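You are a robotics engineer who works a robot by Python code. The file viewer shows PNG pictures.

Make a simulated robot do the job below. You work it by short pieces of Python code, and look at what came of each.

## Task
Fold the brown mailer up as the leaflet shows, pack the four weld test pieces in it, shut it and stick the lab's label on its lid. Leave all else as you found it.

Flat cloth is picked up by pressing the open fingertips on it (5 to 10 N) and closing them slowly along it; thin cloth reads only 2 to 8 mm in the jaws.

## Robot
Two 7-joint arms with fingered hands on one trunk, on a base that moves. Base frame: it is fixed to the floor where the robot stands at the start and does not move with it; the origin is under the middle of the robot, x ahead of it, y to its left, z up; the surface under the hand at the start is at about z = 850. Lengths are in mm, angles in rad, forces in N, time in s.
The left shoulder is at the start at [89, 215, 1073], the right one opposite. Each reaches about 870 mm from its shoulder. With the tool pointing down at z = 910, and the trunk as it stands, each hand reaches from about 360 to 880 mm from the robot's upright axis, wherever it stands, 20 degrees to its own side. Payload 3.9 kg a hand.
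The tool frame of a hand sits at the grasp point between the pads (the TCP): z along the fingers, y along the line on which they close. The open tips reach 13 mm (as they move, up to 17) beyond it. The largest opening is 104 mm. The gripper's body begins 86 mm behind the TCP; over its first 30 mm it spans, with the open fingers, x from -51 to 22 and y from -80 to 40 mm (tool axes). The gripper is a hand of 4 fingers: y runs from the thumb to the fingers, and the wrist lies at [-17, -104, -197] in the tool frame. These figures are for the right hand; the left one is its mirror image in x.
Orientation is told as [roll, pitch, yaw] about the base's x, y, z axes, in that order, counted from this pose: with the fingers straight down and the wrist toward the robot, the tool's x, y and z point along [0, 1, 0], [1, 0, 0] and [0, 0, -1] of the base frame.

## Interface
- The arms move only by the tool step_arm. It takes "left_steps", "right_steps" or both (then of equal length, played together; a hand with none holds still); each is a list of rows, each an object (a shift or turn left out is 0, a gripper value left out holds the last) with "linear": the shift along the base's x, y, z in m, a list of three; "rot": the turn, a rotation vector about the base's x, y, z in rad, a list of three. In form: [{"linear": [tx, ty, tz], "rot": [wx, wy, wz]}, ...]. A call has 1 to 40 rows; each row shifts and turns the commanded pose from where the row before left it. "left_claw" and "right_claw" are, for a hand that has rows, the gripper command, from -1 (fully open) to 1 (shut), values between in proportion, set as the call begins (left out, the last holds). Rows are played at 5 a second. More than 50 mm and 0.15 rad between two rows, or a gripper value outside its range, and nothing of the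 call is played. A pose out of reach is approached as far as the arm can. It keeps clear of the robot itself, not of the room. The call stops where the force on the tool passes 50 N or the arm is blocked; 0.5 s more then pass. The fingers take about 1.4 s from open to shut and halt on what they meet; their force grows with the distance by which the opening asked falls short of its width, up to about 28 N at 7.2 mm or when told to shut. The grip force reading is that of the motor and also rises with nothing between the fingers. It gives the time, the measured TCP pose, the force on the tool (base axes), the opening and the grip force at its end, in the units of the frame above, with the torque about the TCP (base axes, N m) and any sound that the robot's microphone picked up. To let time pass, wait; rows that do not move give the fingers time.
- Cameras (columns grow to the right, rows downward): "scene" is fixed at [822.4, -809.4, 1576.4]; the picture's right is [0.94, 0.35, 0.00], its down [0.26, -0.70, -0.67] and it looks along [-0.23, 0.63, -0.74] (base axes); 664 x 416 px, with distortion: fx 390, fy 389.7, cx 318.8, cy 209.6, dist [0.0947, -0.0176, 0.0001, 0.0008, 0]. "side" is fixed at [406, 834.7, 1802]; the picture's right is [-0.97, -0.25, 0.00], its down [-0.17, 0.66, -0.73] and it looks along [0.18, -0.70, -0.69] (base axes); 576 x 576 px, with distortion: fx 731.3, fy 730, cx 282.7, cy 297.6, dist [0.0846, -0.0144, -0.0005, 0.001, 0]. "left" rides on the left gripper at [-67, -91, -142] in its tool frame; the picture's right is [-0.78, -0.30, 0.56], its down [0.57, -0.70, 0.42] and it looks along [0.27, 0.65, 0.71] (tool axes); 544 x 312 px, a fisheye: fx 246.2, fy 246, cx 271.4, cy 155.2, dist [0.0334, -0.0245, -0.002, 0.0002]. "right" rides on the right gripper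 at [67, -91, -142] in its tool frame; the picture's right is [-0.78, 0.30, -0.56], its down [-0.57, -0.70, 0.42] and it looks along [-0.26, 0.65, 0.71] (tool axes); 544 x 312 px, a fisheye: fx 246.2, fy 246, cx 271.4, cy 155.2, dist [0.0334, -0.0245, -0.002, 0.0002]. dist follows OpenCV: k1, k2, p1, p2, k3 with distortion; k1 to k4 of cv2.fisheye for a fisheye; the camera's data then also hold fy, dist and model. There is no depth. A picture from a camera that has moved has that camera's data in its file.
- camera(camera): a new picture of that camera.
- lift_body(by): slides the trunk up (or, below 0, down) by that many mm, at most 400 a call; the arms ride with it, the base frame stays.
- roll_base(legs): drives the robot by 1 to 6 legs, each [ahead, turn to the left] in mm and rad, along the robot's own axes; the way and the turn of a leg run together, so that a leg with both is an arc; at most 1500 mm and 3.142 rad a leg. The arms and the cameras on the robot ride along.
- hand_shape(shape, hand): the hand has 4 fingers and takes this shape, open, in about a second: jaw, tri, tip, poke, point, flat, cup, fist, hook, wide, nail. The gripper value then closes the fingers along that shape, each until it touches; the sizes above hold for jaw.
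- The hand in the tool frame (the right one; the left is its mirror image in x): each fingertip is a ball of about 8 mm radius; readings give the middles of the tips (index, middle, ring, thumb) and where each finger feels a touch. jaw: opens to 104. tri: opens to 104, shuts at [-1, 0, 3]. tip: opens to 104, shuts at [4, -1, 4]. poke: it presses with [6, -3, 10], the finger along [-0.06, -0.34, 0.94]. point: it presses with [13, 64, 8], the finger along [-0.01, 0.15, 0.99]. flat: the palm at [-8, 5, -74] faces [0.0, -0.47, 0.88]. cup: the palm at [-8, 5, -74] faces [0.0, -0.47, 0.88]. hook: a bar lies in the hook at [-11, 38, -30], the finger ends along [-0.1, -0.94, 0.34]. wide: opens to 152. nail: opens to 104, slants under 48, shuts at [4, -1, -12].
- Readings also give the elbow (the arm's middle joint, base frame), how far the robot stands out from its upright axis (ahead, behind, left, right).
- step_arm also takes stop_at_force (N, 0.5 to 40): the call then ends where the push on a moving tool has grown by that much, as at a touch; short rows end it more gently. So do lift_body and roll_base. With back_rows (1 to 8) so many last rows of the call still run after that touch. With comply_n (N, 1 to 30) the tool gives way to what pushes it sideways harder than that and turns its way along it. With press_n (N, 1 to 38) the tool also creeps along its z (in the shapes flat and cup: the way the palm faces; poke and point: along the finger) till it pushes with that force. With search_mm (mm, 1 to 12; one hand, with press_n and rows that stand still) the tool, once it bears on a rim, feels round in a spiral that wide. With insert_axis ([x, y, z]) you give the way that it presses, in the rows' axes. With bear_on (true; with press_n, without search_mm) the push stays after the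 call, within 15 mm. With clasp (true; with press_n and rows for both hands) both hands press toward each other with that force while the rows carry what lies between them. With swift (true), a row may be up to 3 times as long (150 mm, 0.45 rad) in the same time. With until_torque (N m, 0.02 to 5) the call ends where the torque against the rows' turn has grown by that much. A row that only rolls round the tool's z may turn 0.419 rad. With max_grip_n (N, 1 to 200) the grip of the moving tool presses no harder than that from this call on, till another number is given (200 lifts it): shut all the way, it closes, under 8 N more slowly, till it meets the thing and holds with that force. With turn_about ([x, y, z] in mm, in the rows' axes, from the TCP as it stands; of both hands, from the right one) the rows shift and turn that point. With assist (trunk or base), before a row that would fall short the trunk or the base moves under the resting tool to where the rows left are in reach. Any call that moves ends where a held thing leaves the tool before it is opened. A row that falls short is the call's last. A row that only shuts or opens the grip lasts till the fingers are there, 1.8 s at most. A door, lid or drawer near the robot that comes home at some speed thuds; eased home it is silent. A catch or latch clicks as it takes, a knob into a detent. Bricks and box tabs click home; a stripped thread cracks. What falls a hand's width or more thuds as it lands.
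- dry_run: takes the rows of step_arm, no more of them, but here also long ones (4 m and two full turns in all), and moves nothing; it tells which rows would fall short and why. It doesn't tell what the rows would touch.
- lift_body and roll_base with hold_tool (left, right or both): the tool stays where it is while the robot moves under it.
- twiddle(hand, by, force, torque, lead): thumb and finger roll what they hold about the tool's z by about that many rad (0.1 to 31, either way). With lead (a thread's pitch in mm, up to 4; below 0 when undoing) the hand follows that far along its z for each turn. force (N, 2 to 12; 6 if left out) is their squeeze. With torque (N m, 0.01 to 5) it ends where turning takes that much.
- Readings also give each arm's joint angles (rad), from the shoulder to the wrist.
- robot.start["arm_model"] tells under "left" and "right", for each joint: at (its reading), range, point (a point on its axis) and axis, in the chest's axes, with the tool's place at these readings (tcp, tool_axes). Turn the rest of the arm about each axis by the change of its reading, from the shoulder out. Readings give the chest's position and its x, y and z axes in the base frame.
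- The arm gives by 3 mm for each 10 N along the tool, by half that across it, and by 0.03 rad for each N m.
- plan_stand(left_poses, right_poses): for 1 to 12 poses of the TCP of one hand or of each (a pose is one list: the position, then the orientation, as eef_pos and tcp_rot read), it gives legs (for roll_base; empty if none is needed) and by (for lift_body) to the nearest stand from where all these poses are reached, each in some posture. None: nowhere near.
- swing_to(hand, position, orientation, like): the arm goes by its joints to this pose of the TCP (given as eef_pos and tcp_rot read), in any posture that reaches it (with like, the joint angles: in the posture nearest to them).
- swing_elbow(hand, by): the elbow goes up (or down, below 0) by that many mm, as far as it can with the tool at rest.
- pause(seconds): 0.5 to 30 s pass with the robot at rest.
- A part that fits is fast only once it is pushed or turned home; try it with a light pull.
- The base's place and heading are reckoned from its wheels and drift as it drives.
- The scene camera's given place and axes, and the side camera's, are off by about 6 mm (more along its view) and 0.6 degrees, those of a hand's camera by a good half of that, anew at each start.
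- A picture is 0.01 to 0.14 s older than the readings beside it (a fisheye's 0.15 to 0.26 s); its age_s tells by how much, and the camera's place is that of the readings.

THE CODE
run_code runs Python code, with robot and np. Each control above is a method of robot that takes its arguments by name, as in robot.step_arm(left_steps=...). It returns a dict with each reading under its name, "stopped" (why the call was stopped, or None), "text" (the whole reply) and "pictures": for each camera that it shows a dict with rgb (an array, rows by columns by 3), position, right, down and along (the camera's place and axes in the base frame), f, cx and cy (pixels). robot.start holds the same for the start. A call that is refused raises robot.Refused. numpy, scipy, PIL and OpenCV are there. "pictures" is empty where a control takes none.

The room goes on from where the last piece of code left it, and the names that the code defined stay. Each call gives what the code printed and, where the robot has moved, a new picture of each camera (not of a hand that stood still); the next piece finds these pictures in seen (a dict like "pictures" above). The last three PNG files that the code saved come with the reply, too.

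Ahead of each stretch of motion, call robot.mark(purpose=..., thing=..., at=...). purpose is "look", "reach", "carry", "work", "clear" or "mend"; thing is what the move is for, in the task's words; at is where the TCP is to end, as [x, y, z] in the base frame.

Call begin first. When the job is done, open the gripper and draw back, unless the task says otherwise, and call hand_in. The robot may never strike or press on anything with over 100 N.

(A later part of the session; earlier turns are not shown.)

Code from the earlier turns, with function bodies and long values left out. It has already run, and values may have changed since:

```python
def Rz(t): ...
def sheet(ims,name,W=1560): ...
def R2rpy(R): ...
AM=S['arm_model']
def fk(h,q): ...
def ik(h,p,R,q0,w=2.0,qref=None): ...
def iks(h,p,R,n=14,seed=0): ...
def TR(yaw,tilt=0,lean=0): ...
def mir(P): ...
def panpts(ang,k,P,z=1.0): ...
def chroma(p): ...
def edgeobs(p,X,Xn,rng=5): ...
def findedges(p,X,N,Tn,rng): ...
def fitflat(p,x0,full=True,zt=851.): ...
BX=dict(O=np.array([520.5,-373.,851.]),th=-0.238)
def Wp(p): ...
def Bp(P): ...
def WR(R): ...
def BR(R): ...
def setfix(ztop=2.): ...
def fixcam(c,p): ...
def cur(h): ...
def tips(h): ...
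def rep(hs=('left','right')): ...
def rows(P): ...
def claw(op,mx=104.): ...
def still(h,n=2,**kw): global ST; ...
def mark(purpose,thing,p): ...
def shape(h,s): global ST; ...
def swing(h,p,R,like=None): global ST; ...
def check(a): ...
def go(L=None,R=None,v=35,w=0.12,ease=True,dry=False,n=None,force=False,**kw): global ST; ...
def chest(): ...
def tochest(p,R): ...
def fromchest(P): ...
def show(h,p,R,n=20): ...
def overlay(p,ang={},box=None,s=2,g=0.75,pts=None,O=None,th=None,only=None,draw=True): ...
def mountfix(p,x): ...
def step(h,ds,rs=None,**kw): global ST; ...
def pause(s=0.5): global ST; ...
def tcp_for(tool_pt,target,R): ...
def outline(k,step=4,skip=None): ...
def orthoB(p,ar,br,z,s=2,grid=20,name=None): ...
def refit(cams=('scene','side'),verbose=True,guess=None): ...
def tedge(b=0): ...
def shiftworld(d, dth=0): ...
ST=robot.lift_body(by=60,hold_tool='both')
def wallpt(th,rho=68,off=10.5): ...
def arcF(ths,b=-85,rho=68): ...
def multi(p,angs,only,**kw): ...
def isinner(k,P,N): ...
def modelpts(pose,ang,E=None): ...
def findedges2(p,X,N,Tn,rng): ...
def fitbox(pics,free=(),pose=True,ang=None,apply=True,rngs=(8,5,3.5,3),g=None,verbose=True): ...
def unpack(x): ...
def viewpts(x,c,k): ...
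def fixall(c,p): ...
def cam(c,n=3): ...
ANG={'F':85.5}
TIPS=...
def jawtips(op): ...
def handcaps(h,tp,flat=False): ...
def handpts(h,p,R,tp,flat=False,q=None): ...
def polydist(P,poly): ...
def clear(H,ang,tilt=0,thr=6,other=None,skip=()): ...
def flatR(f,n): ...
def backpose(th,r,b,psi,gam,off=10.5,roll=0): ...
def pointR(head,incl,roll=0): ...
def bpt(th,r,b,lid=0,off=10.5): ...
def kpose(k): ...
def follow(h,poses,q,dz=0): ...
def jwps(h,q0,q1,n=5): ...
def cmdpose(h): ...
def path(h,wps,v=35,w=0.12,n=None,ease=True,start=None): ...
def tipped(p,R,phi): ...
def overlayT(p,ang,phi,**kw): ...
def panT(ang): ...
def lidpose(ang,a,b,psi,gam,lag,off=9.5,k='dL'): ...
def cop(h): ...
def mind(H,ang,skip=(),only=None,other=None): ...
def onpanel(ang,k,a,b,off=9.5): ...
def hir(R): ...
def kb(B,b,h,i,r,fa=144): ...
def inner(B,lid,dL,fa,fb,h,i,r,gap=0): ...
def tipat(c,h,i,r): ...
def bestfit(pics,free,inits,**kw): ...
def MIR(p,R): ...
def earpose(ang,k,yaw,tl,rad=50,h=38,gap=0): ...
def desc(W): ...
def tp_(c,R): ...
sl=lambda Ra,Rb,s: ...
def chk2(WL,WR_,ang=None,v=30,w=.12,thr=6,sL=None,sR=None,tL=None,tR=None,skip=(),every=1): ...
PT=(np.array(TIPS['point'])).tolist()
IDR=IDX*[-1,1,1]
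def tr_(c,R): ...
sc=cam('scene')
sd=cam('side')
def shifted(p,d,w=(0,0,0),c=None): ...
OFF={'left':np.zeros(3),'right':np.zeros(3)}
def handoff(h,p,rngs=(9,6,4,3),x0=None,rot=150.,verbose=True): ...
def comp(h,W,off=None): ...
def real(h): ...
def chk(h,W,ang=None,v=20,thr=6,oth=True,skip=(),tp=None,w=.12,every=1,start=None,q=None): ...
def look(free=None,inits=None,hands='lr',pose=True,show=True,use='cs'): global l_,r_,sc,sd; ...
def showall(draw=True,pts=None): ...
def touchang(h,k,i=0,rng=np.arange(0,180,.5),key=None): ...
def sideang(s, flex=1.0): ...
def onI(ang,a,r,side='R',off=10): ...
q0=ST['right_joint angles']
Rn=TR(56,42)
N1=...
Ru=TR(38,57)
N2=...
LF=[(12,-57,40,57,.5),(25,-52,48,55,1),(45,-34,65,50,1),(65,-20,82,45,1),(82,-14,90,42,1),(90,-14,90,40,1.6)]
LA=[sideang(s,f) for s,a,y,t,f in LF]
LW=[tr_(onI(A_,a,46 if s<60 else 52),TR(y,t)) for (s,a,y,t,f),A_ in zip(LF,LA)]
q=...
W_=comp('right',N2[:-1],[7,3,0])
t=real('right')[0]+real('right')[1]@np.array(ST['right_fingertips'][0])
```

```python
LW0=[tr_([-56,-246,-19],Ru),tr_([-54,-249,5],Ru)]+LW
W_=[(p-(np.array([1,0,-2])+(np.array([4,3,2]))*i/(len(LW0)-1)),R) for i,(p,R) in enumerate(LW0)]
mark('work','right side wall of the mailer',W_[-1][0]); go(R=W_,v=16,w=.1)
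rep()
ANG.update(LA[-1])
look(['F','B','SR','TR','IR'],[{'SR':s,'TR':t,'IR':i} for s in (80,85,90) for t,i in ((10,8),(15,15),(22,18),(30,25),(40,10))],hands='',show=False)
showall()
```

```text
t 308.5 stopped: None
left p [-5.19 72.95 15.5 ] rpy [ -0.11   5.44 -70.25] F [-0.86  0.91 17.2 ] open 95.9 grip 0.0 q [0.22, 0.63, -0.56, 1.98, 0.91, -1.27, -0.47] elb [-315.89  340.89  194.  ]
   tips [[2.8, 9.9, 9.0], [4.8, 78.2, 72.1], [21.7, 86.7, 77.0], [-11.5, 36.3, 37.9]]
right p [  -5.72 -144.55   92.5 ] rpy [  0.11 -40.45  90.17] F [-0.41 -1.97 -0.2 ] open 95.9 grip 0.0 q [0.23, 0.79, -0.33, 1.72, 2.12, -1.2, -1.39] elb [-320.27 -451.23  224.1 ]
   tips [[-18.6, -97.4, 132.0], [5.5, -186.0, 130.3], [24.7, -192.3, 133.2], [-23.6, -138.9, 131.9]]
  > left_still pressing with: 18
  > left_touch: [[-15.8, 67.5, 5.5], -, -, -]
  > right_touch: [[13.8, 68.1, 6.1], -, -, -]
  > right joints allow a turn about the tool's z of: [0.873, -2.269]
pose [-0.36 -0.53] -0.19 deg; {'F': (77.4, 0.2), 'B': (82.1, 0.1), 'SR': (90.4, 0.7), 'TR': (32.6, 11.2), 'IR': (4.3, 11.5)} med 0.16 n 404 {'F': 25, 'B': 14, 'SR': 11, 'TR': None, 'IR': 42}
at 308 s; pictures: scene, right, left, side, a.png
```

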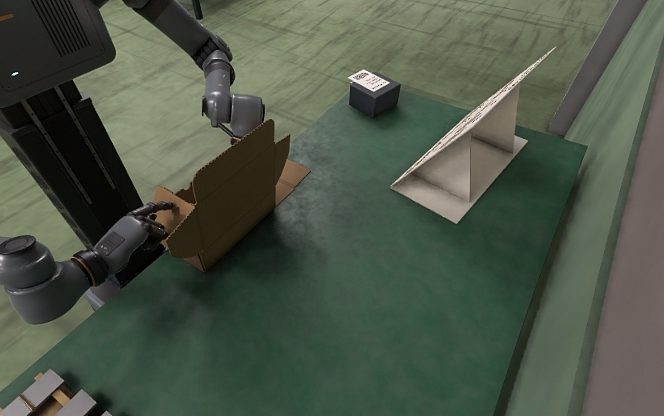

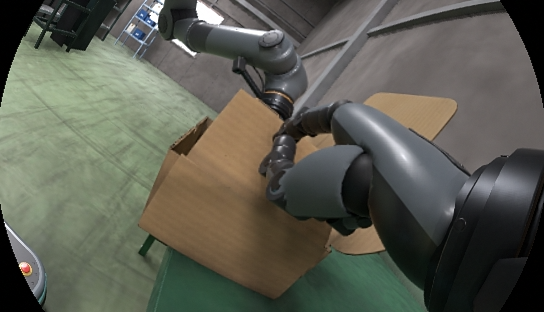

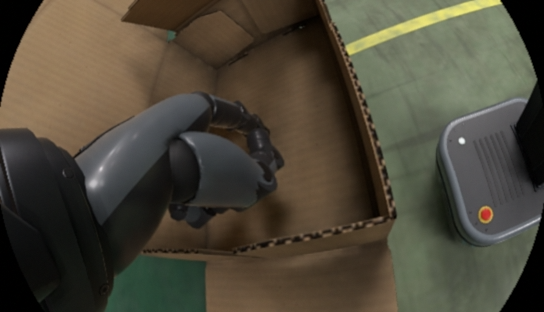

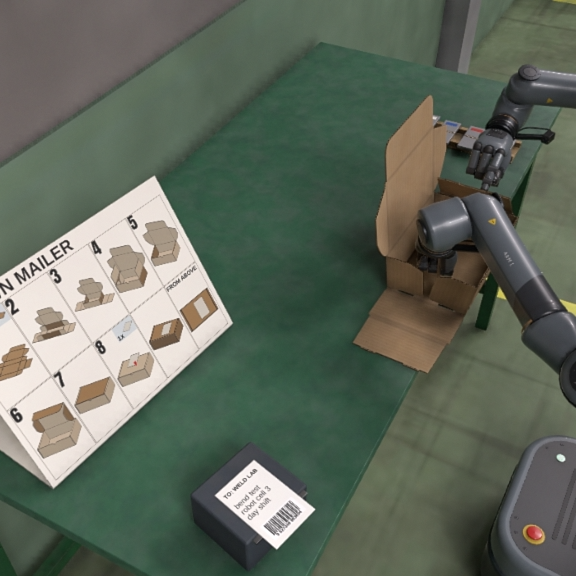

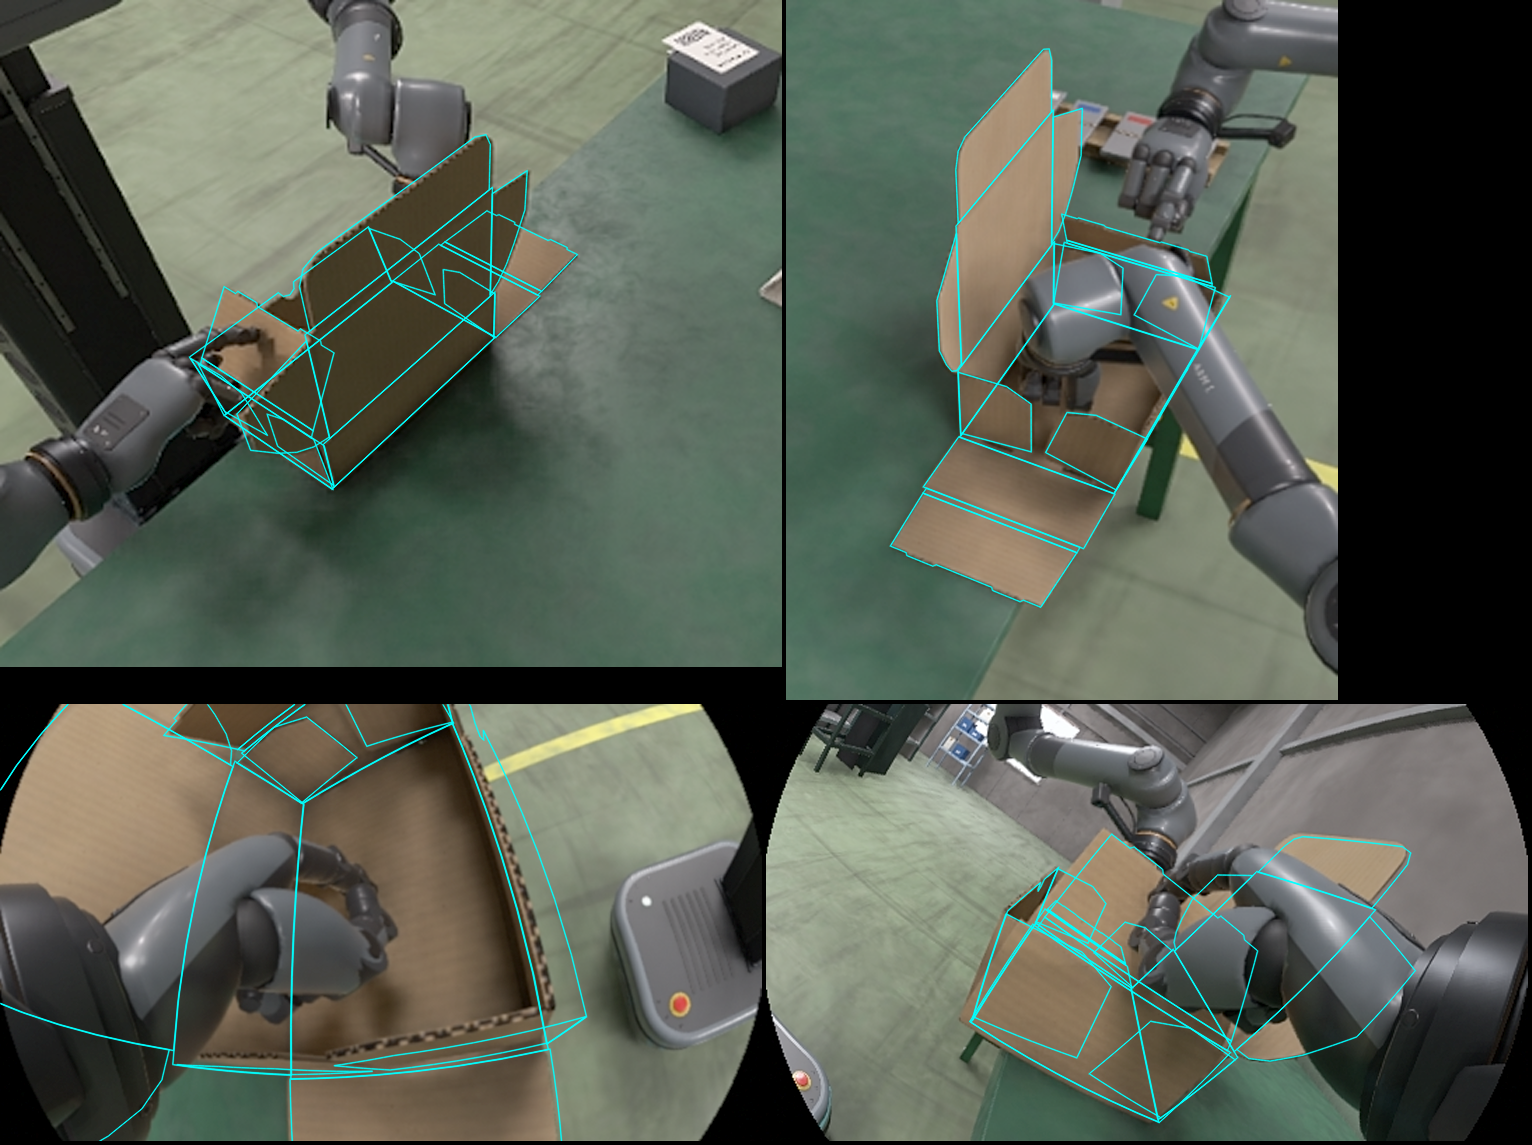

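```python
ANG.update(F=81,TR=20,IR=17)
r_=handoff('right',cam('right'),x0=[5,3,0],rngs=(12,8,5,3)); l_=handoff('left',cam('left'))
fitbox([sc,sd,r_,l_],['F','B','SR','IR'],pose=False)
touchang('right','IR',rng=np.arange(0,60,.5))
sheet([overlay(l_,ANG,(100,0,380,120),s=5,draw=False,g=.6),overlay(l_,ANG,s=1.4),overlay(r_,ANG,s=1.4)],'a.png',W=1600)
```

```text
right real-read [6.2 3.8 0.5] [ 0.48 -0.62 -0.52] med 0.12 191
left real-read [-1.8  3.4 -0.3] [-0.61  0.11 -0.01] med 0.11 87
pose [-0. -0.] 0.0 deg; {'F': (81.0, 0.0), 'B': (82.1, 0.0), 'SR': (90.7, 0.4), 'IR': (17.6, 0.8)} med 0.16 n 677 {'F': 115, 'B': 34, 'SR': 54, 'IR': 45}
touch [-12.87 -84.57 132.57] IR 14.5 [ -12.92 -261.17   -0.04]
at 308 s; pictures: a.png
```

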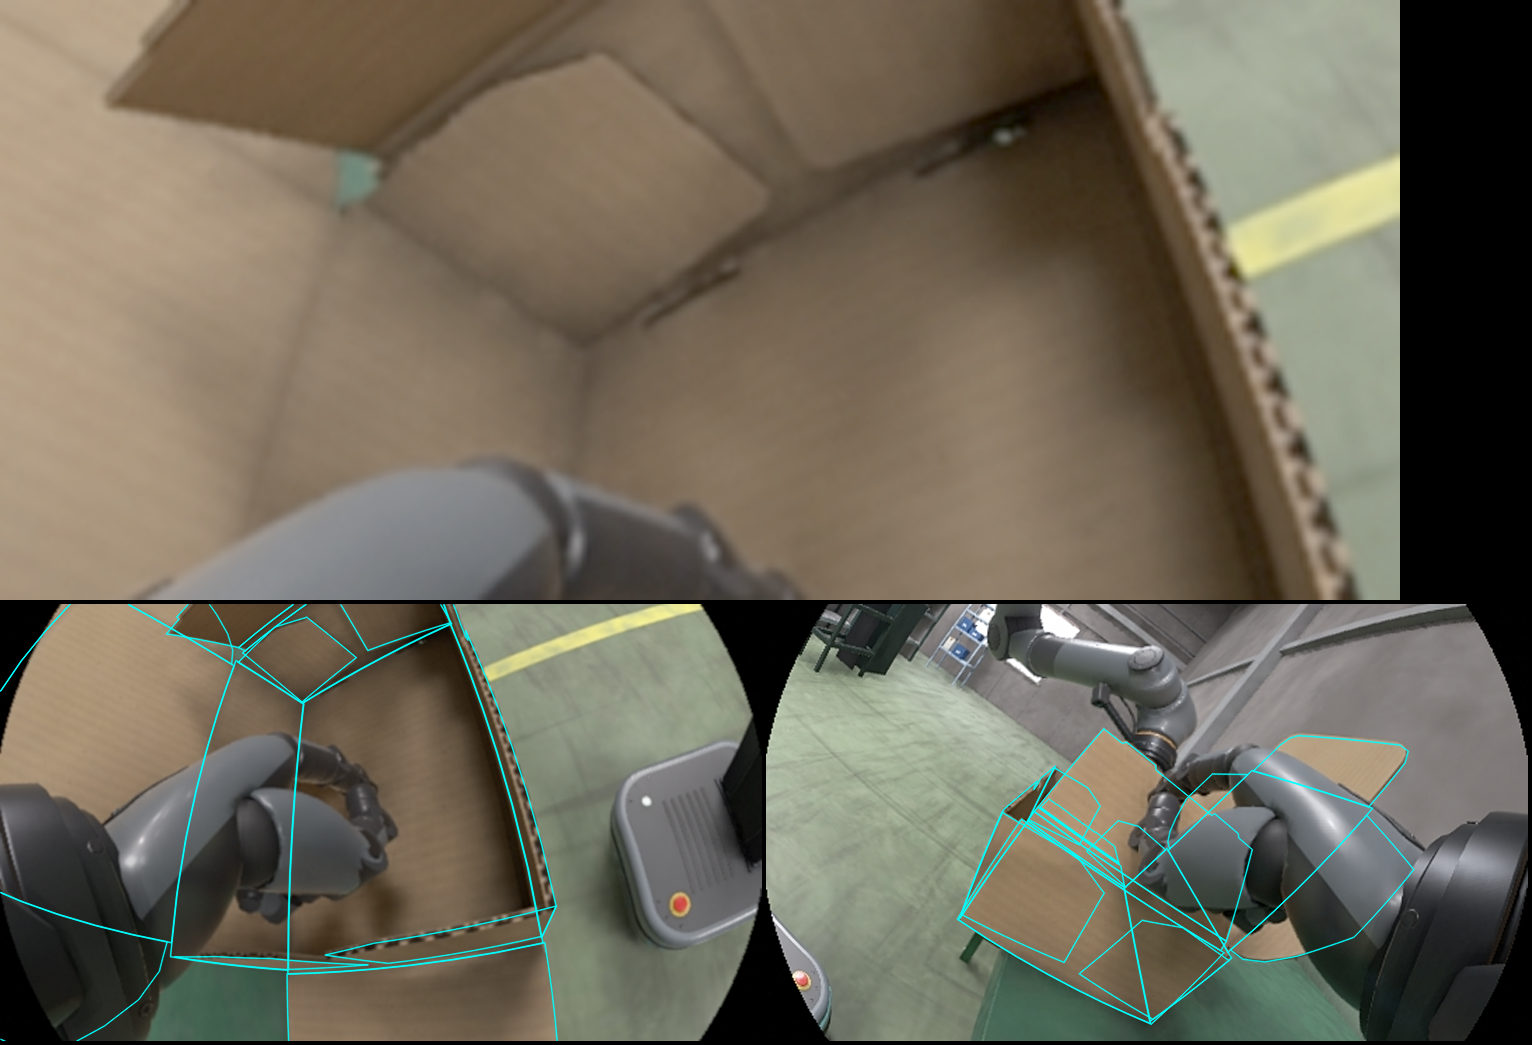

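```python
def rollpose(rho,tl,op,r=48,a=-6,side='R',s=90.5):
    A_={'S'+side:s,'T'+side:rho/2,'I'+side:rho/2}
    tp=np.array(jawtips(op)); m=np.array([1,1,1]) if side=='R' else np.array([-1,1,1]); R=TR(90 if side=='R' else -90,tl)
    c=onI(A_,0,r,side,off=10.5); p=tcp_for(tp[1]*m,c,R); p[0]=a
    return p,R,A_,(tp*m).tolist()
RP=[rollpose(*x) for x in [(55,37,53),(72,28,53),(88,17,53),(103,13,53),(118,14,53)]]
RQ=[rollpose(*x) for x in [(135,10,44),(150,6,35),(165,3,24),(180,0,11)]]
q=ST['right_joint angles']; HL=handpts('left',*real('left'),ST['left_fingertips'],q=fromchest(fk('left',ST['left_joint angles'])[2]))
print(real('right')[0],clear(handpts('right',*real('right'),TIPS['jaw']),ANG,thr=8,other=HL))
for p,R,A_,tp in RP+RQ:
    q,e,pts=follow('right',[(p,R)],q)[0]
    print(p.round(0),'thumb',(p+R@tp[3]).round(0),'mid',(p+R@tp[1]).round(0),q.round(2),round(e,1),clear(handpts('right',p,R,tp,q=pts),{**ANG,**A_},thr=8,other=HL),clear(HL,{**ANG,**A_},thr=15,skip=(('index','base'),('index','table'))))
go(R=comp('right',[x[:2] for x in RP+RQ]),v=12,dry=True);
```

```text
[   1.3  -140.24   93.01] {'middle/IR': -2.5, 'index/IR': -1.2, 'ring/IR': 1.3}
[  -6. -112.  105.] thumb [  -6. -139.   83.] mid [  5. -82. 123.] [ 0.26  0.8  -0.39  1.84  2.03 -1.1  -1.26] 0.0 {'middle/IR': 1.5, 'index/IR': 2.0, 'ring/IR': 5.5} {'thumb1/eFL': 14.5}
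[  -6. -104.   98.] thumb [  -6. -134.   80.] mid [  5. -72. 111.] [ 0.32  0.84 -0.49  1.91  1.86 -1.05 -1.1 ] 0.0 {'thumb/SR': 5.0, 'thumb/TR': 5.0, 'middle/IR': 1.5, 'index/IR': 1.9, 'ring/IR': 5.4} {'thumb1/eFL': 14.5}
[  -6. -100.   91.] thumb [  -6. -133.   79.] mid [  5. -66.  98.] [ 0.41  0.87 -0.6   1.98  1.65 -1.05 -0.9 ] 0.0 {'thumb/SR': 3.6, 'thumb/TR': 3.6, 'middle/IR': 1.5, 'index/IR': 1.8, 'ring/IR': 5.4} {'thumb1/eFL': 14.5}
[ -6. -98.  80.] thumb [  -6. -132.   70.] mid [  5. -64.  84.] [ 0.44  0.86 -0.65  1.98  1.57 -1.06 -0.84] 0.0 {'thumb/eFR': 5.7, 'thumb/SR': 2.3, 'thumb/TR': 5.3, 'middle/IR': 1.5, 'index/IR': 1.7, 'ring/IR': 5.1} {'thumb1/eFL': 14.5}
[ -6. -99.  66.] thumb [  -6. -133.   56.] mid [  5. -65.  70.] [ 0.42  0.85 -0.65  1.94  1.58 -1.04 -0.89] 0.0 {'thumb/eFR': 5.3, 'thumb/SR': 3.1, 'middle/IR': 1.5, 'index/IR': 1.5, 'ring/IR': 4.5} {'thumb1/eFL': 14.5}
[  -6. -100.   55.] thumb [  -6. -130.   47.] mid [  5. -70.  56.] [ 0.44  0.84 -0.7   1.94  1.5  -1.05 -0.83] 0.0 {'thumb/eFR': 2.4, 'thumb/SR': 0.4, 'middle/IR': 1.5, 'index/IR': 1.4, 'ring/IR': 3.8} {'thumb1/eFL': 14.5}
[  -6. -104.   47.] thumb [  -6. -129.   42.] mid [  5. -78.  45.] [ 0.47  0.84 -0.74  1.94  1.44 -1.07 -0.78] 0.0 {'thumb/eFR': 1.6, 'thumb/SR': -0.2, 'middle/IR': 1.5, 'index/IR': 1.3, 'ring/IR': 3.1} {'thumb1/eFL': 14.5}
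[  -6. -108.   40.] thumb [  -6. -129.   36.] mid [  5. -88.  37.] [ 0.48  0.84 -0.77  1.94  1.39 -1.09 -0.75] 0.0 {'thumb/eFR': 0.9, 'thumb/eBR': 7.3, 'thumb/SR': -0.7, 'middle/IR': 1.5, 'index/IR': 1.3, 'ring/IR': 2.3} {'thumb1/eFL': 14.5}
[  -6. -114.   35.] thumb [  -6. -128.   33.] mid [   5. -100.   31.] [ 0.5   0.84 -0.8   1.94  1.35 -1.11 -0.72] 0.0 {'index/eFR': 7.8, 'thumb/eFR': -0.2, 'thumb/eBR': 6.5, 'thumb/SR': -1.6, 'middle/IR': 1.5, 'index/IR': 1.4, 'ring/IR': 1.5, 'thumb/IR': 5.9} {'thumb1/eFL': 14.5}
14 ['every row is in reach']
at 308 s; pictures: scene, side
```

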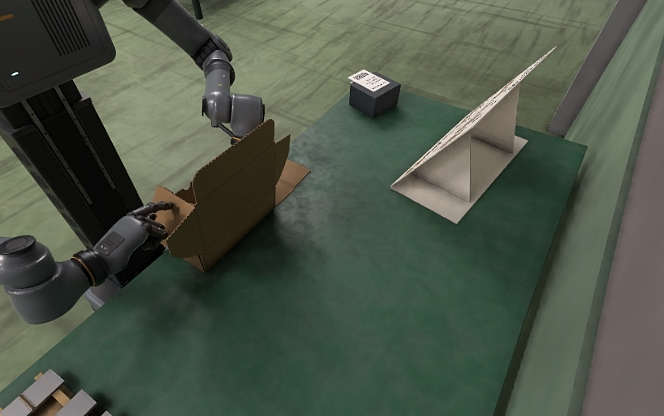

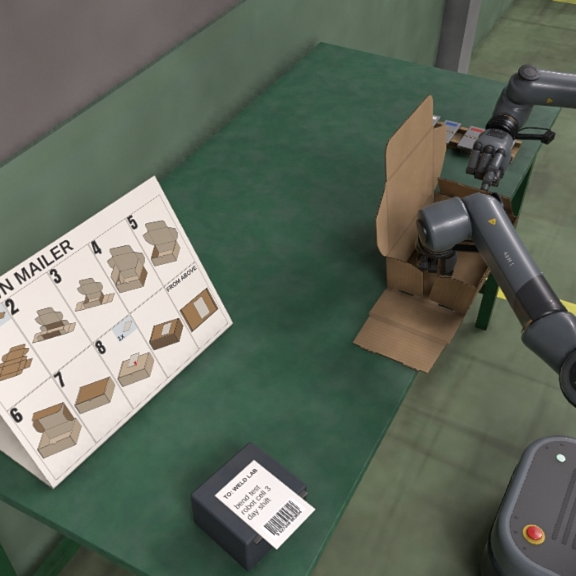

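```python
RP=[rollpose(*x) for x in [(55,37,57),(72,28,57),(88,18,57),(103,14,57),(118,16,57)]]
W_=comp('right',[x[:2] for x in RP])
mark('work','right inner side panel of the mailer',W_[-1][0])
shape('right','jaw'); rep(['right'])
go(R=W_,v=10,w=.08,right_claw=claw(57))
rep(); ANG.update(RP[-1][2])
look(['B','SR','IR'],hands='',show=False)
r_=handoff('right',r_); l_=handoff('left',l_)
showall()
```

```text
t 309.4 stopped: None
right p [  -4.75 -144.51   93.  ] rpy [  0.   -40.45  90.36] F [ 0.64 -3.14  0.7 ] open 90.4 grip 0.1 q [0.22, 0.79, -0.33, 1.73, 2.12, -1.2, -1.39] elb [-318.42 -451.76  224.1 ]
   tips [[-17.0, -98.2, 128.5], [6.0, -104.8, 120.0], [28.7, -102.4, 124.6], [-5.9, -185.0, 55.5]]
  > left_still pressing with: 18
  > left_touch: [[-16.0, 68.4, 6.1], -, -, -]
  > right_touch: [-, [-12.6, 49.1, 12.6], -, -]
t 312.6 stopped: None
left p [-5.27 72.27 15.5 ] rpy [ -0.11   5.33 -69.95] F [ 0.17  1.29 17.4 ] open 96.0 grip 0.1 q [0.22, 0.63, -0.56, 1.98, 0.91, -1.27, -0.47] elb [-315.47  336.76  192.5 ]
   tips [[4.1, 9.0, 10.7], [4.7, 77.7, 72.1], [21.5, 86.3, 77.0], [-11.4, 35.6, 37.9]]
right p [ -12.77 -102.24   63.6 ] rpy [ -0.06 -15.76  89.85] F [ 0.09 -0.7   3.2 ] open 57.5 grip 0.0 q [0.4, 0.88, -0.66, 1.96, 1.63, -1.0, -0.93] elb [-279.13 -463.71  254.4 ]
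   tips [[-22.5, -66.8, 69.5], [-1.4, -65.7, 69.7], [20.9, -67.7, 73.5], [-13.3, -136.4, 50.2]]
  > left_still pressing with: 18
  > left_touch: [[-15.3, 68.9, 5.6], -, -, -]
  > right_touch: [[9.9, 31.5, 9.3], [-11.8, 36.5, 13.3], -, -]
  > right joints allow a turn about the tool's z of: [2.793, -2.793]
pose [-0.51 -0.06] -0.09 deg; {'B': (82.1, 0.1), 'SR': (90.5, 0.6), 'IR': (59.7, 20.0)} med 0.19 n 385 {'B': 15, 'SR': 17, 'IR': 6}
right real-read [4.6 3.7 1.6] [ 0.38 -1.02 -0.24] med 0.24 193
left real-read [-1.7  2.5 -2.1] [-1.12 -1.19  0.09] med 0.15 95
at 313 s; pictures: scene, right, side, a.png
```

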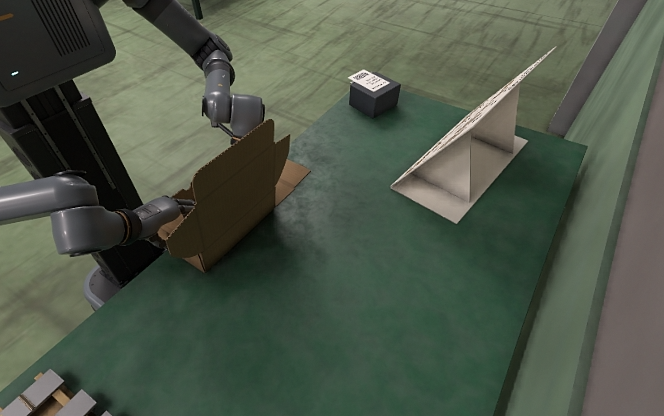

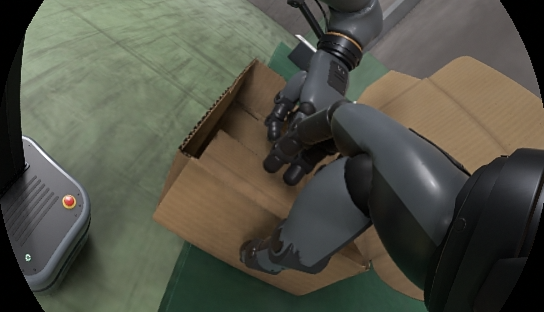

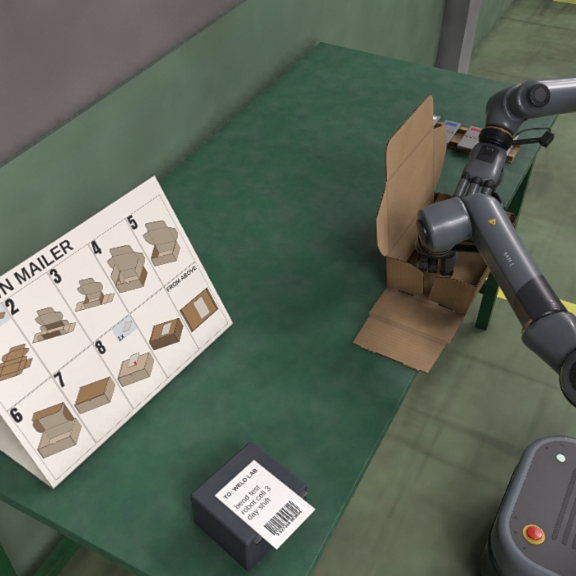

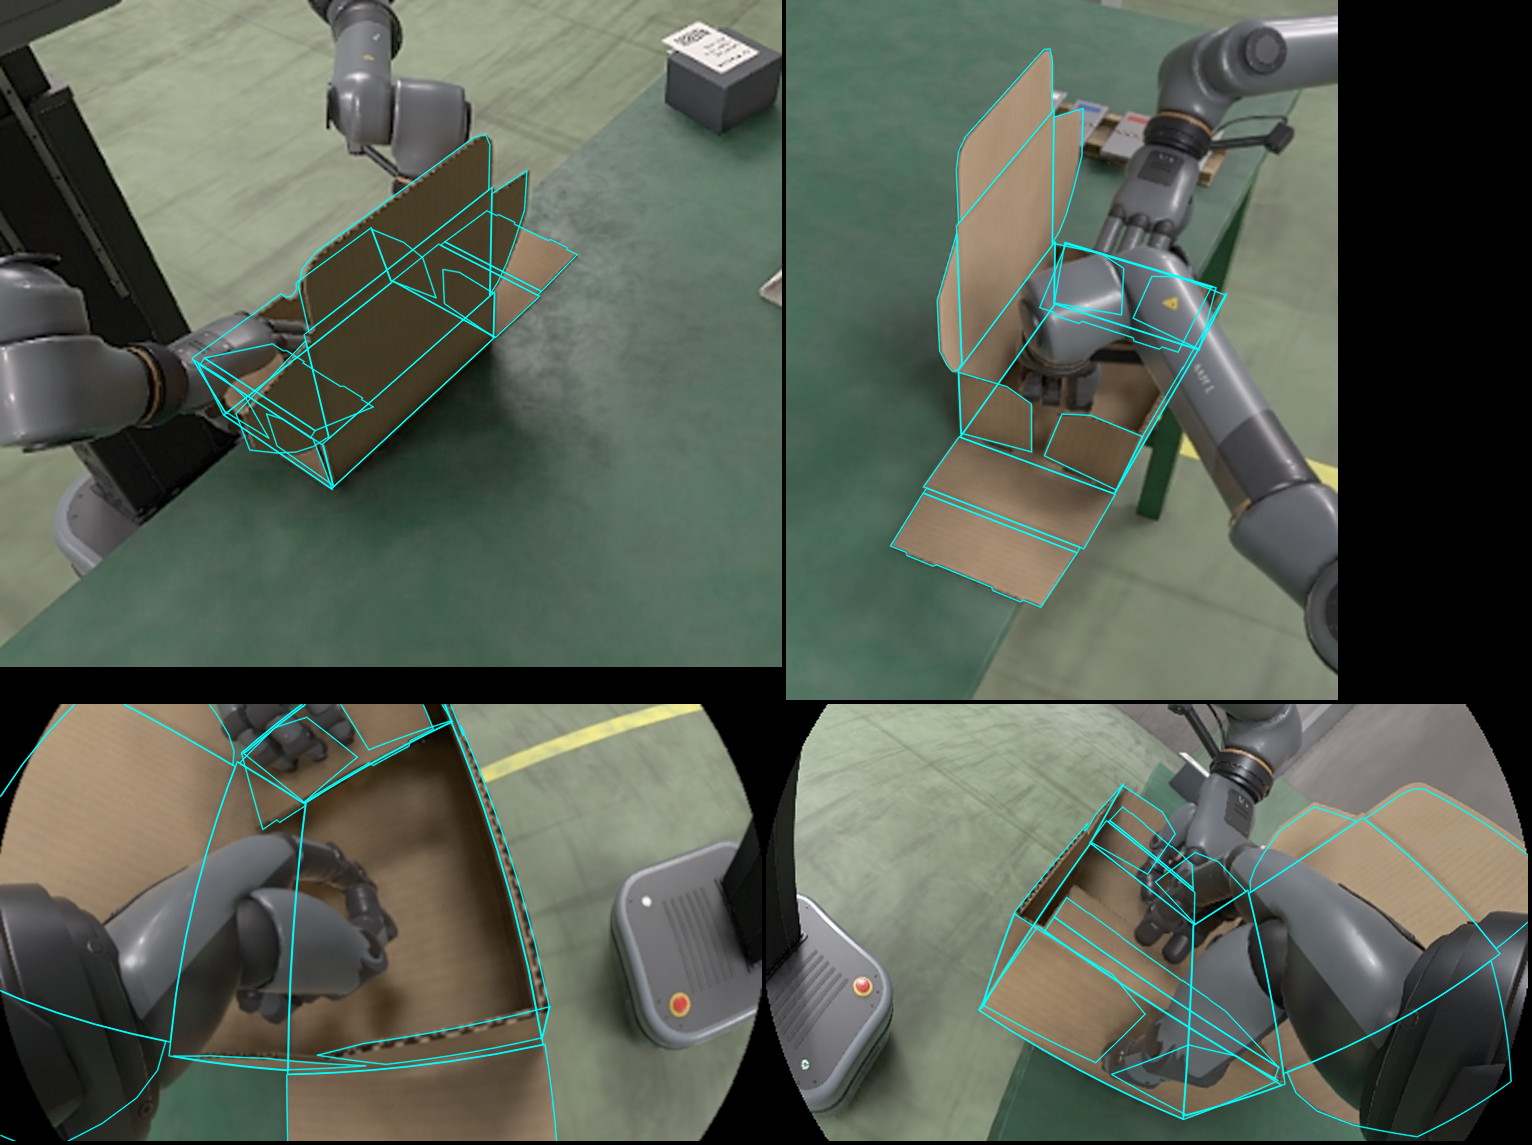

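```python
OFF['right']=np.array([5,3.5,1.])
W_=comp('right',[(np.array([-6,-104,52.]),TR(90,9)),(np.array([-6,-110,42.]),TR(90,4)),(np.array([-6,-115.5,34.]),TR(90,0))])
mark('work','right inner side panel of the mailer',W_[-1][0])
go(R=W_,n=5,ease=False,right_claw=1,max_grip_n=12)
rep()
ANG.update(TR=88,IR=88)
look(['B','SR'],hands='',show=False)
r_=handoff('right',r_); l_=handoff('left',l_)
showall()
```

```text
t 314.2 stopped: None
left p [-4.95 72.61 15.6 ] rpy [ -0.11   5.33 -69.86] F [-0.54  0.47 17.1 ] open 0.0 grip 0.0 q [0.22, 0.63, -0.56, 1.98, 0.91, -1.27, -0.47] elb [-315.5   336.32  192.5 ]
   tips [[4.0, 8.8, 9.6], [5.0, 78.0, 72.2], [21.8, 86.7, 77.1], [-11.0, 36.0, 38.0]]
right p [  -9.73 -121.14   33.6 ] rpy [-0.34 -0.06 89.77] F [0.4 2.7 3.6] open 47.4 grip 0.0 q [0.5, 0.88, -0.82, 1.96, 1.37, -1.07, -0.72] elb [-256.81 -455.46  265.4 ]
   tips [[-20.2, -83.9, 28.9], [1.6, -82.9, 28.9], [23.2, -86.5, 33.2], [-9.3, -144.0, 30.5]]
  > left_still pressing with: 18
  > left_touch: [[-16.2, 68.9, 6.5], -, -, -]
  > right_touch: [[9.7, 30.7, 6.6], -, [-33.5, 29.3, 2.5], -]
  > right joints allow a turn about the tool's z of: [2.793, -2.967]
pose [ 0.07 -0.12] 0.02 deg; {'B': (82.5, 0.0), 'SR': (88.6, 1.0)} med 0.19 n 392 {'B': 15, 'SR': 17}
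right real-read [6.2 4.6 2.3] [ 0.52 -2.32 -0.31] med 0.2 164
left real-read [-1.5  2.4 -3.3] [-0.71 -1.66  0.19] med 0.17 106
at 315 s; pictures: scene, right, left, side, a.png
```

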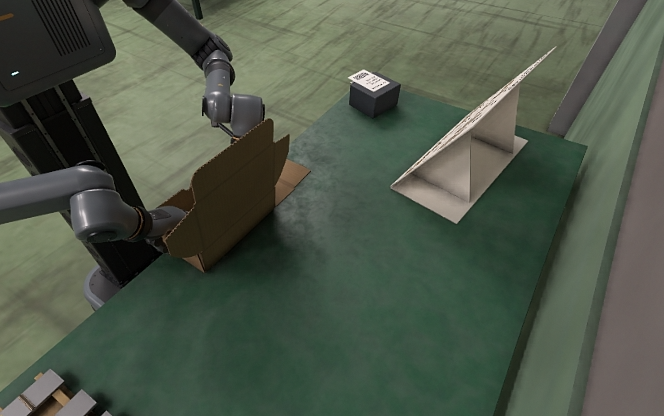

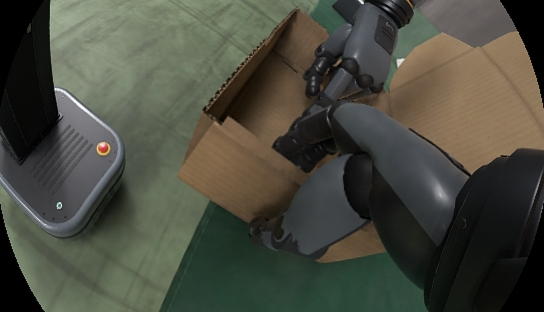

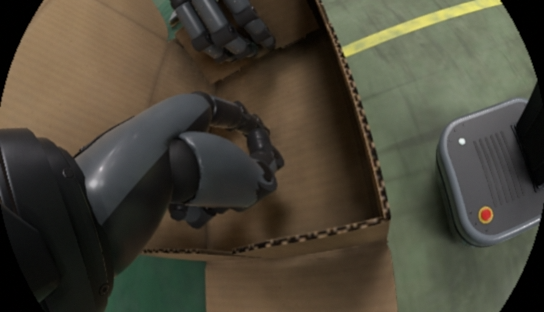

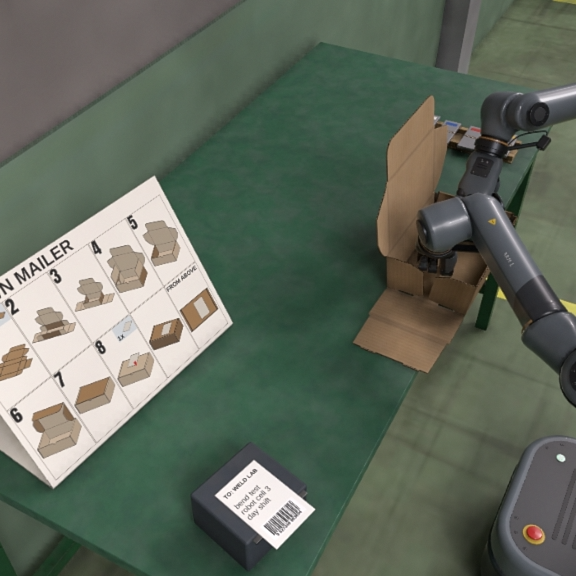

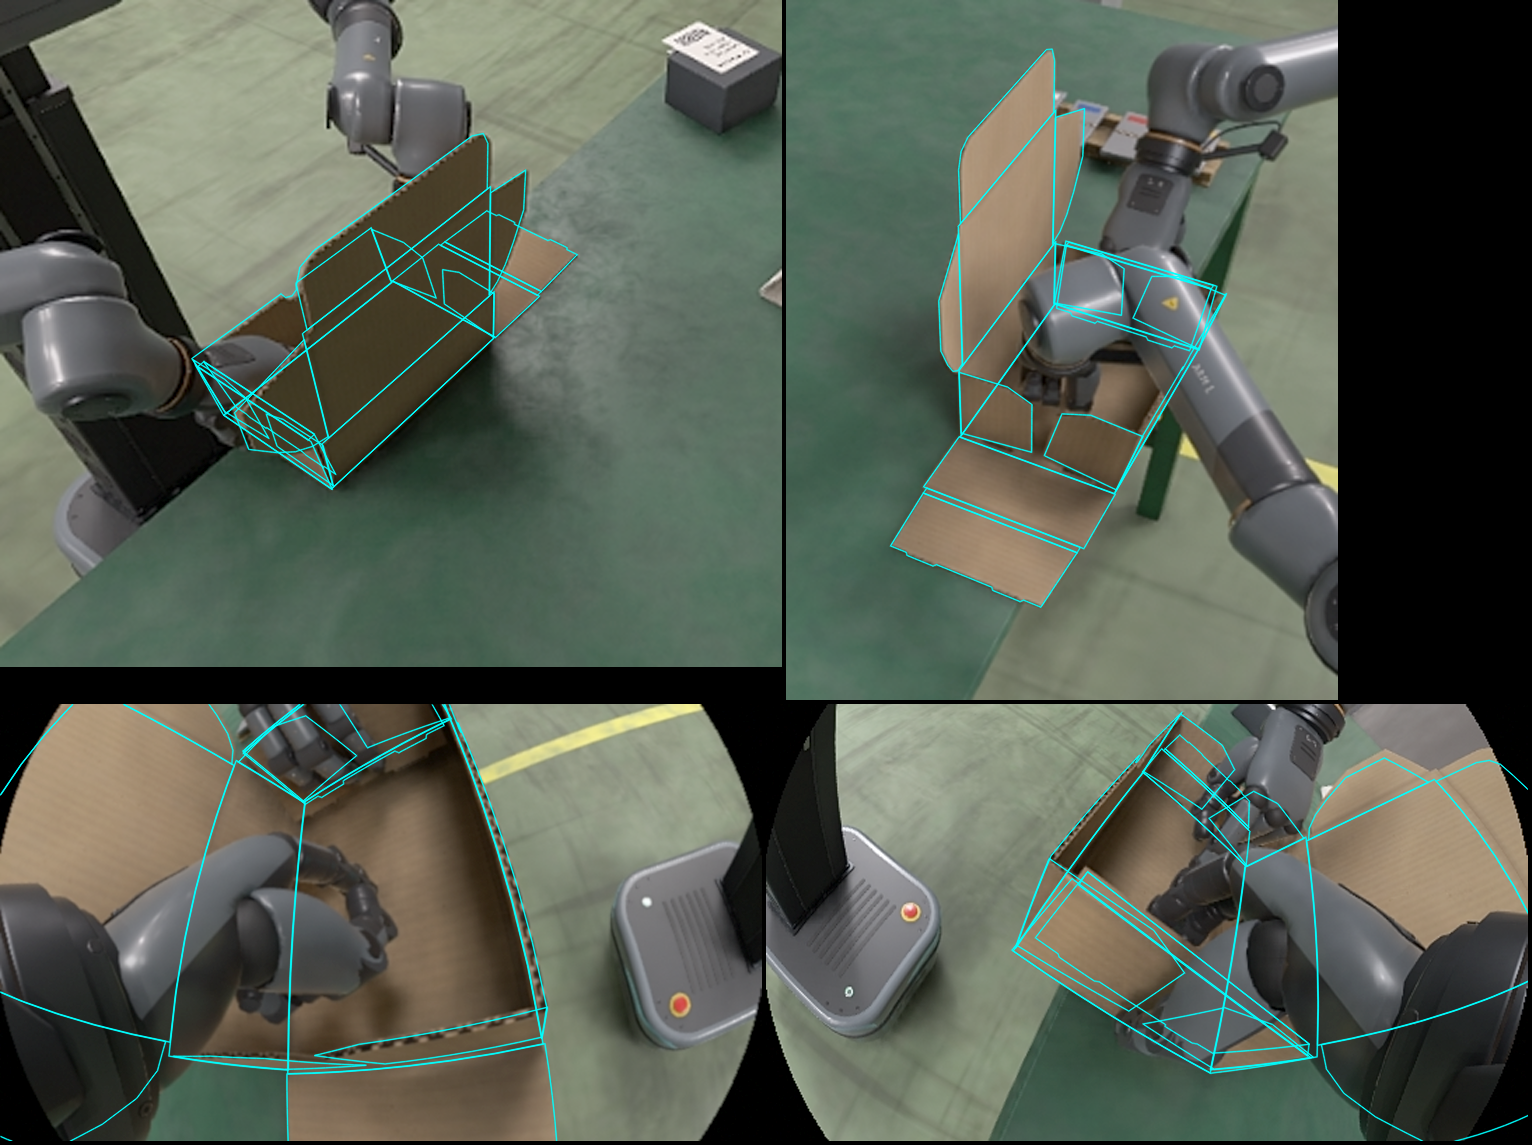

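```python
still('right',1,right_claw=1)
rep(['right']); print(ST['right_opening'],ST['right_grip_force'])
l_=cam('left'); r_=cam('right')
sheet([overlay(l_,ANG,(130,0,380,120),s=5,draw=False,g=.6),overlay(r_,ANG,(130,60,420,280),s=3,draw=False,g=.6)],'a.png',W=1600)
```

```text
t 316.5 stopped: None
right p [ -11.36 -119.98   35.1 ] rpy [-0.06  0.   89.69] F [-0.08  1.43  0.5 ] open 43.0 grip 4.8 q [0.5, 0.88, -0.82, 1.96, 1.36, -1.07, -0.72] elb [-256.85 -452.43  262.7 ]
   tips [[-21.8, -82.7, 30.4], [-0.4, -82.8, 31.4], [21.7, -85.1, 35.1], [-11.3, -136.4, 33.6]]
  > left_mean force: [-0.45, 1.42, 17.25]
  > left_still pressing with: 18
  > left_touch: [[-15.7, 69.3, 7.2], -, -, -]
  > right_mean force: [0.38, 1.37, 0.57]
  > right_touch: [[9.7, 31.0, 8.1], [-10.5, 30.1, 6.2], [-33.3, 28.8, 4.3], [-0.3, -7.3, 1.3]]
  > right joints allow a turn about the tool's z of: [2.793, -2.967]
43.0 4.8
at 316 s; pictures: scene, right, side, a.png
```

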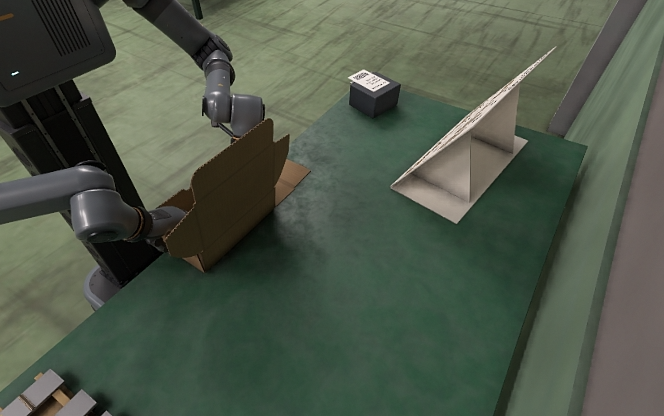

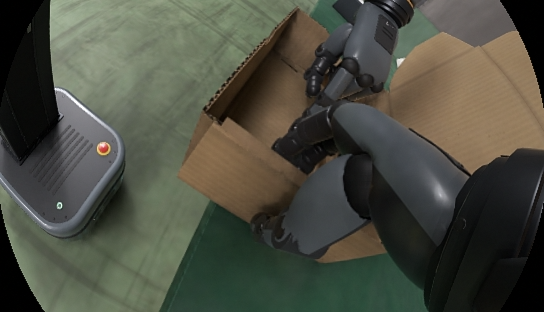

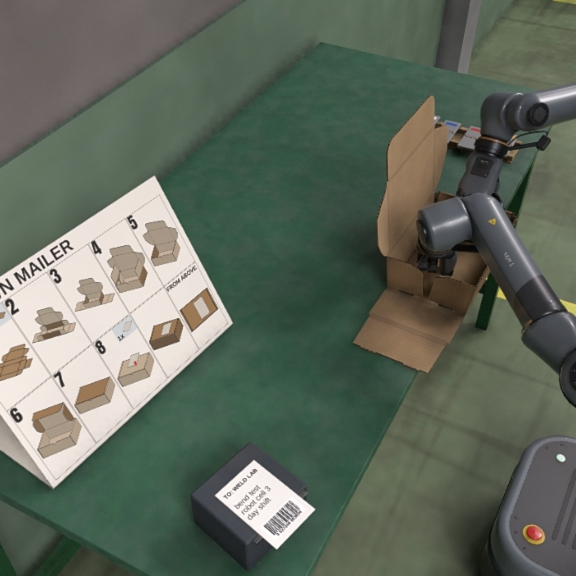

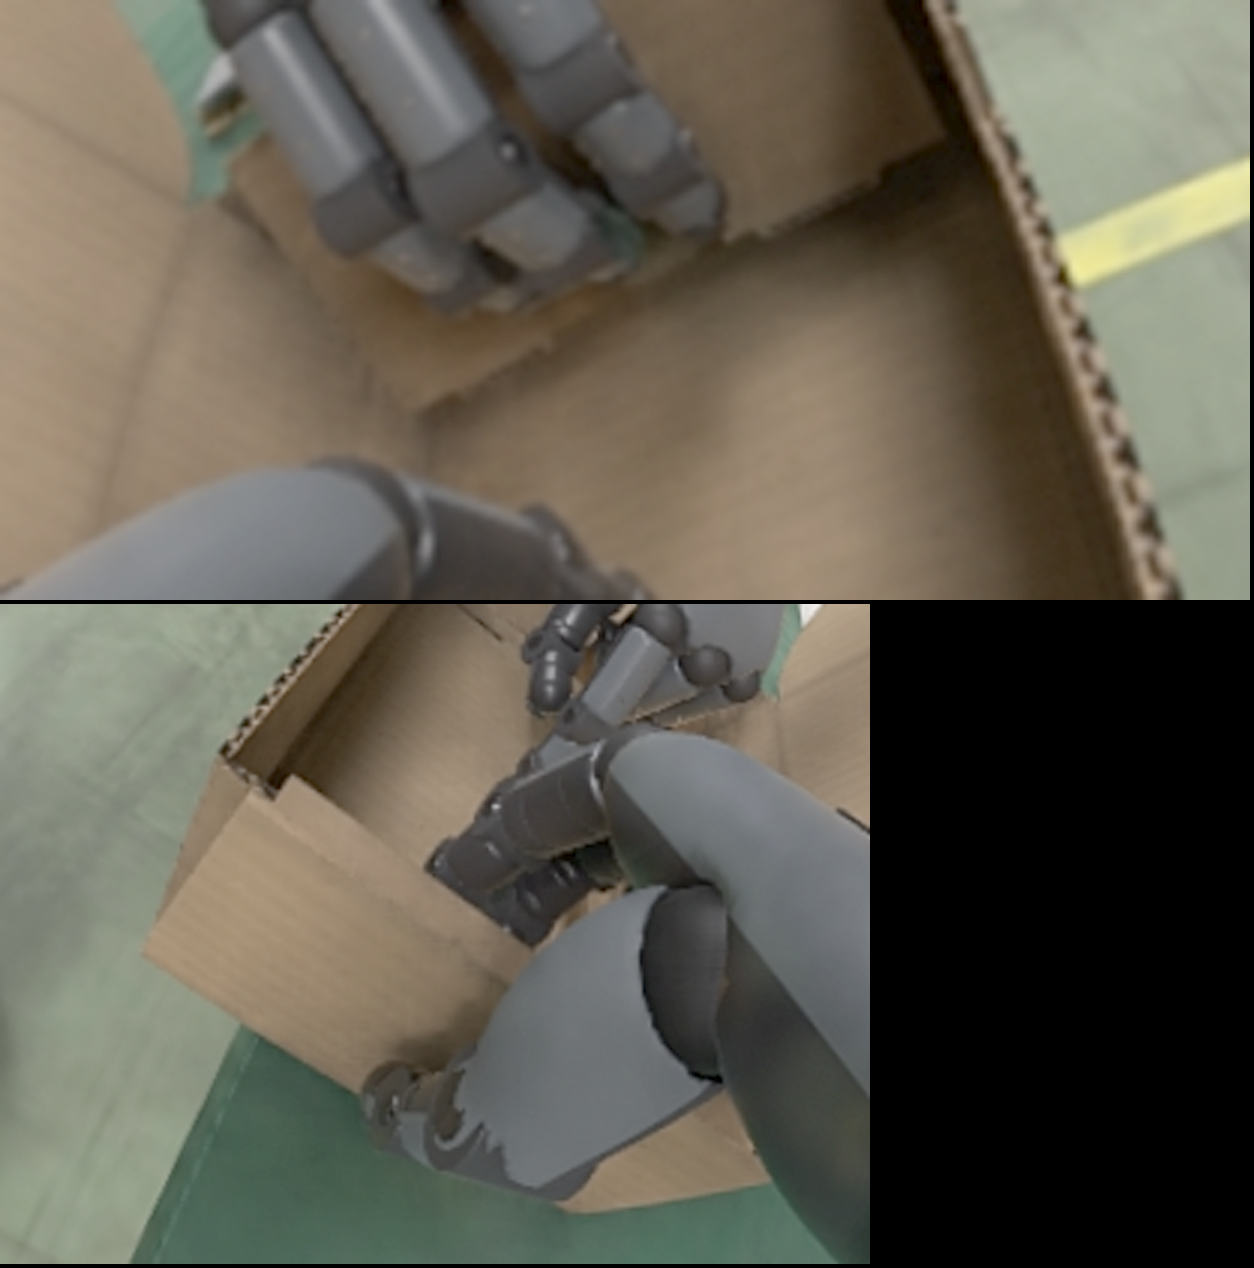

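```python
still('right',1,right_claw=1,max_grip_n=200)
rep(['right']); print(ST['right_opening'],ST['right_grip_force'])
l_=cam('left'); r_=cam('right')
sheet([overlay(l_,ANG,(130,0,380,120),s=5,draw=False,g=.6),overlay(r_,ANG,(130,60,420,280),s=3,draw=False,g=.6)],'a.png',W=1600)
```

```text
t 317.3 stopped: None
right p [ -10.06 -120.97   32.6 ] rpy [-0.06  0.11 89.69] F [-1.33 -2.33  0.3 ] open 37.9 grip 12.1 q [0.5, 0.88, -0.82, 1.96, 1.36, -1.07, -0.72] elb [-256.85 -452.43  262.7 ]
   tips [[-20.0, -89.6, 29.4], [0.8, -87.5, 29.3], [22.2, -89.3, 32.3], [-11.2, -133.1, 31.1]]
  > left_mean force: [-0.3, 1.63, 17.67]
  > left_still pressing with: 18
  > left_touch: [[-15.7, 68.3, 6.0], -, -, -]
  > right_mean force: [-0.37, -0.56, 0.18]
  > right_touch: [[9.4, 26.2, 6.4], [-11.2, 25.9, 5.5], -, [1.2, -6.1, 1.2]]
  > right joints allow a turn about the tool's z of: [2.793, -2.967]
37.9 12.1
at 318 s; pictures: scene, right, left, side, a.png
```

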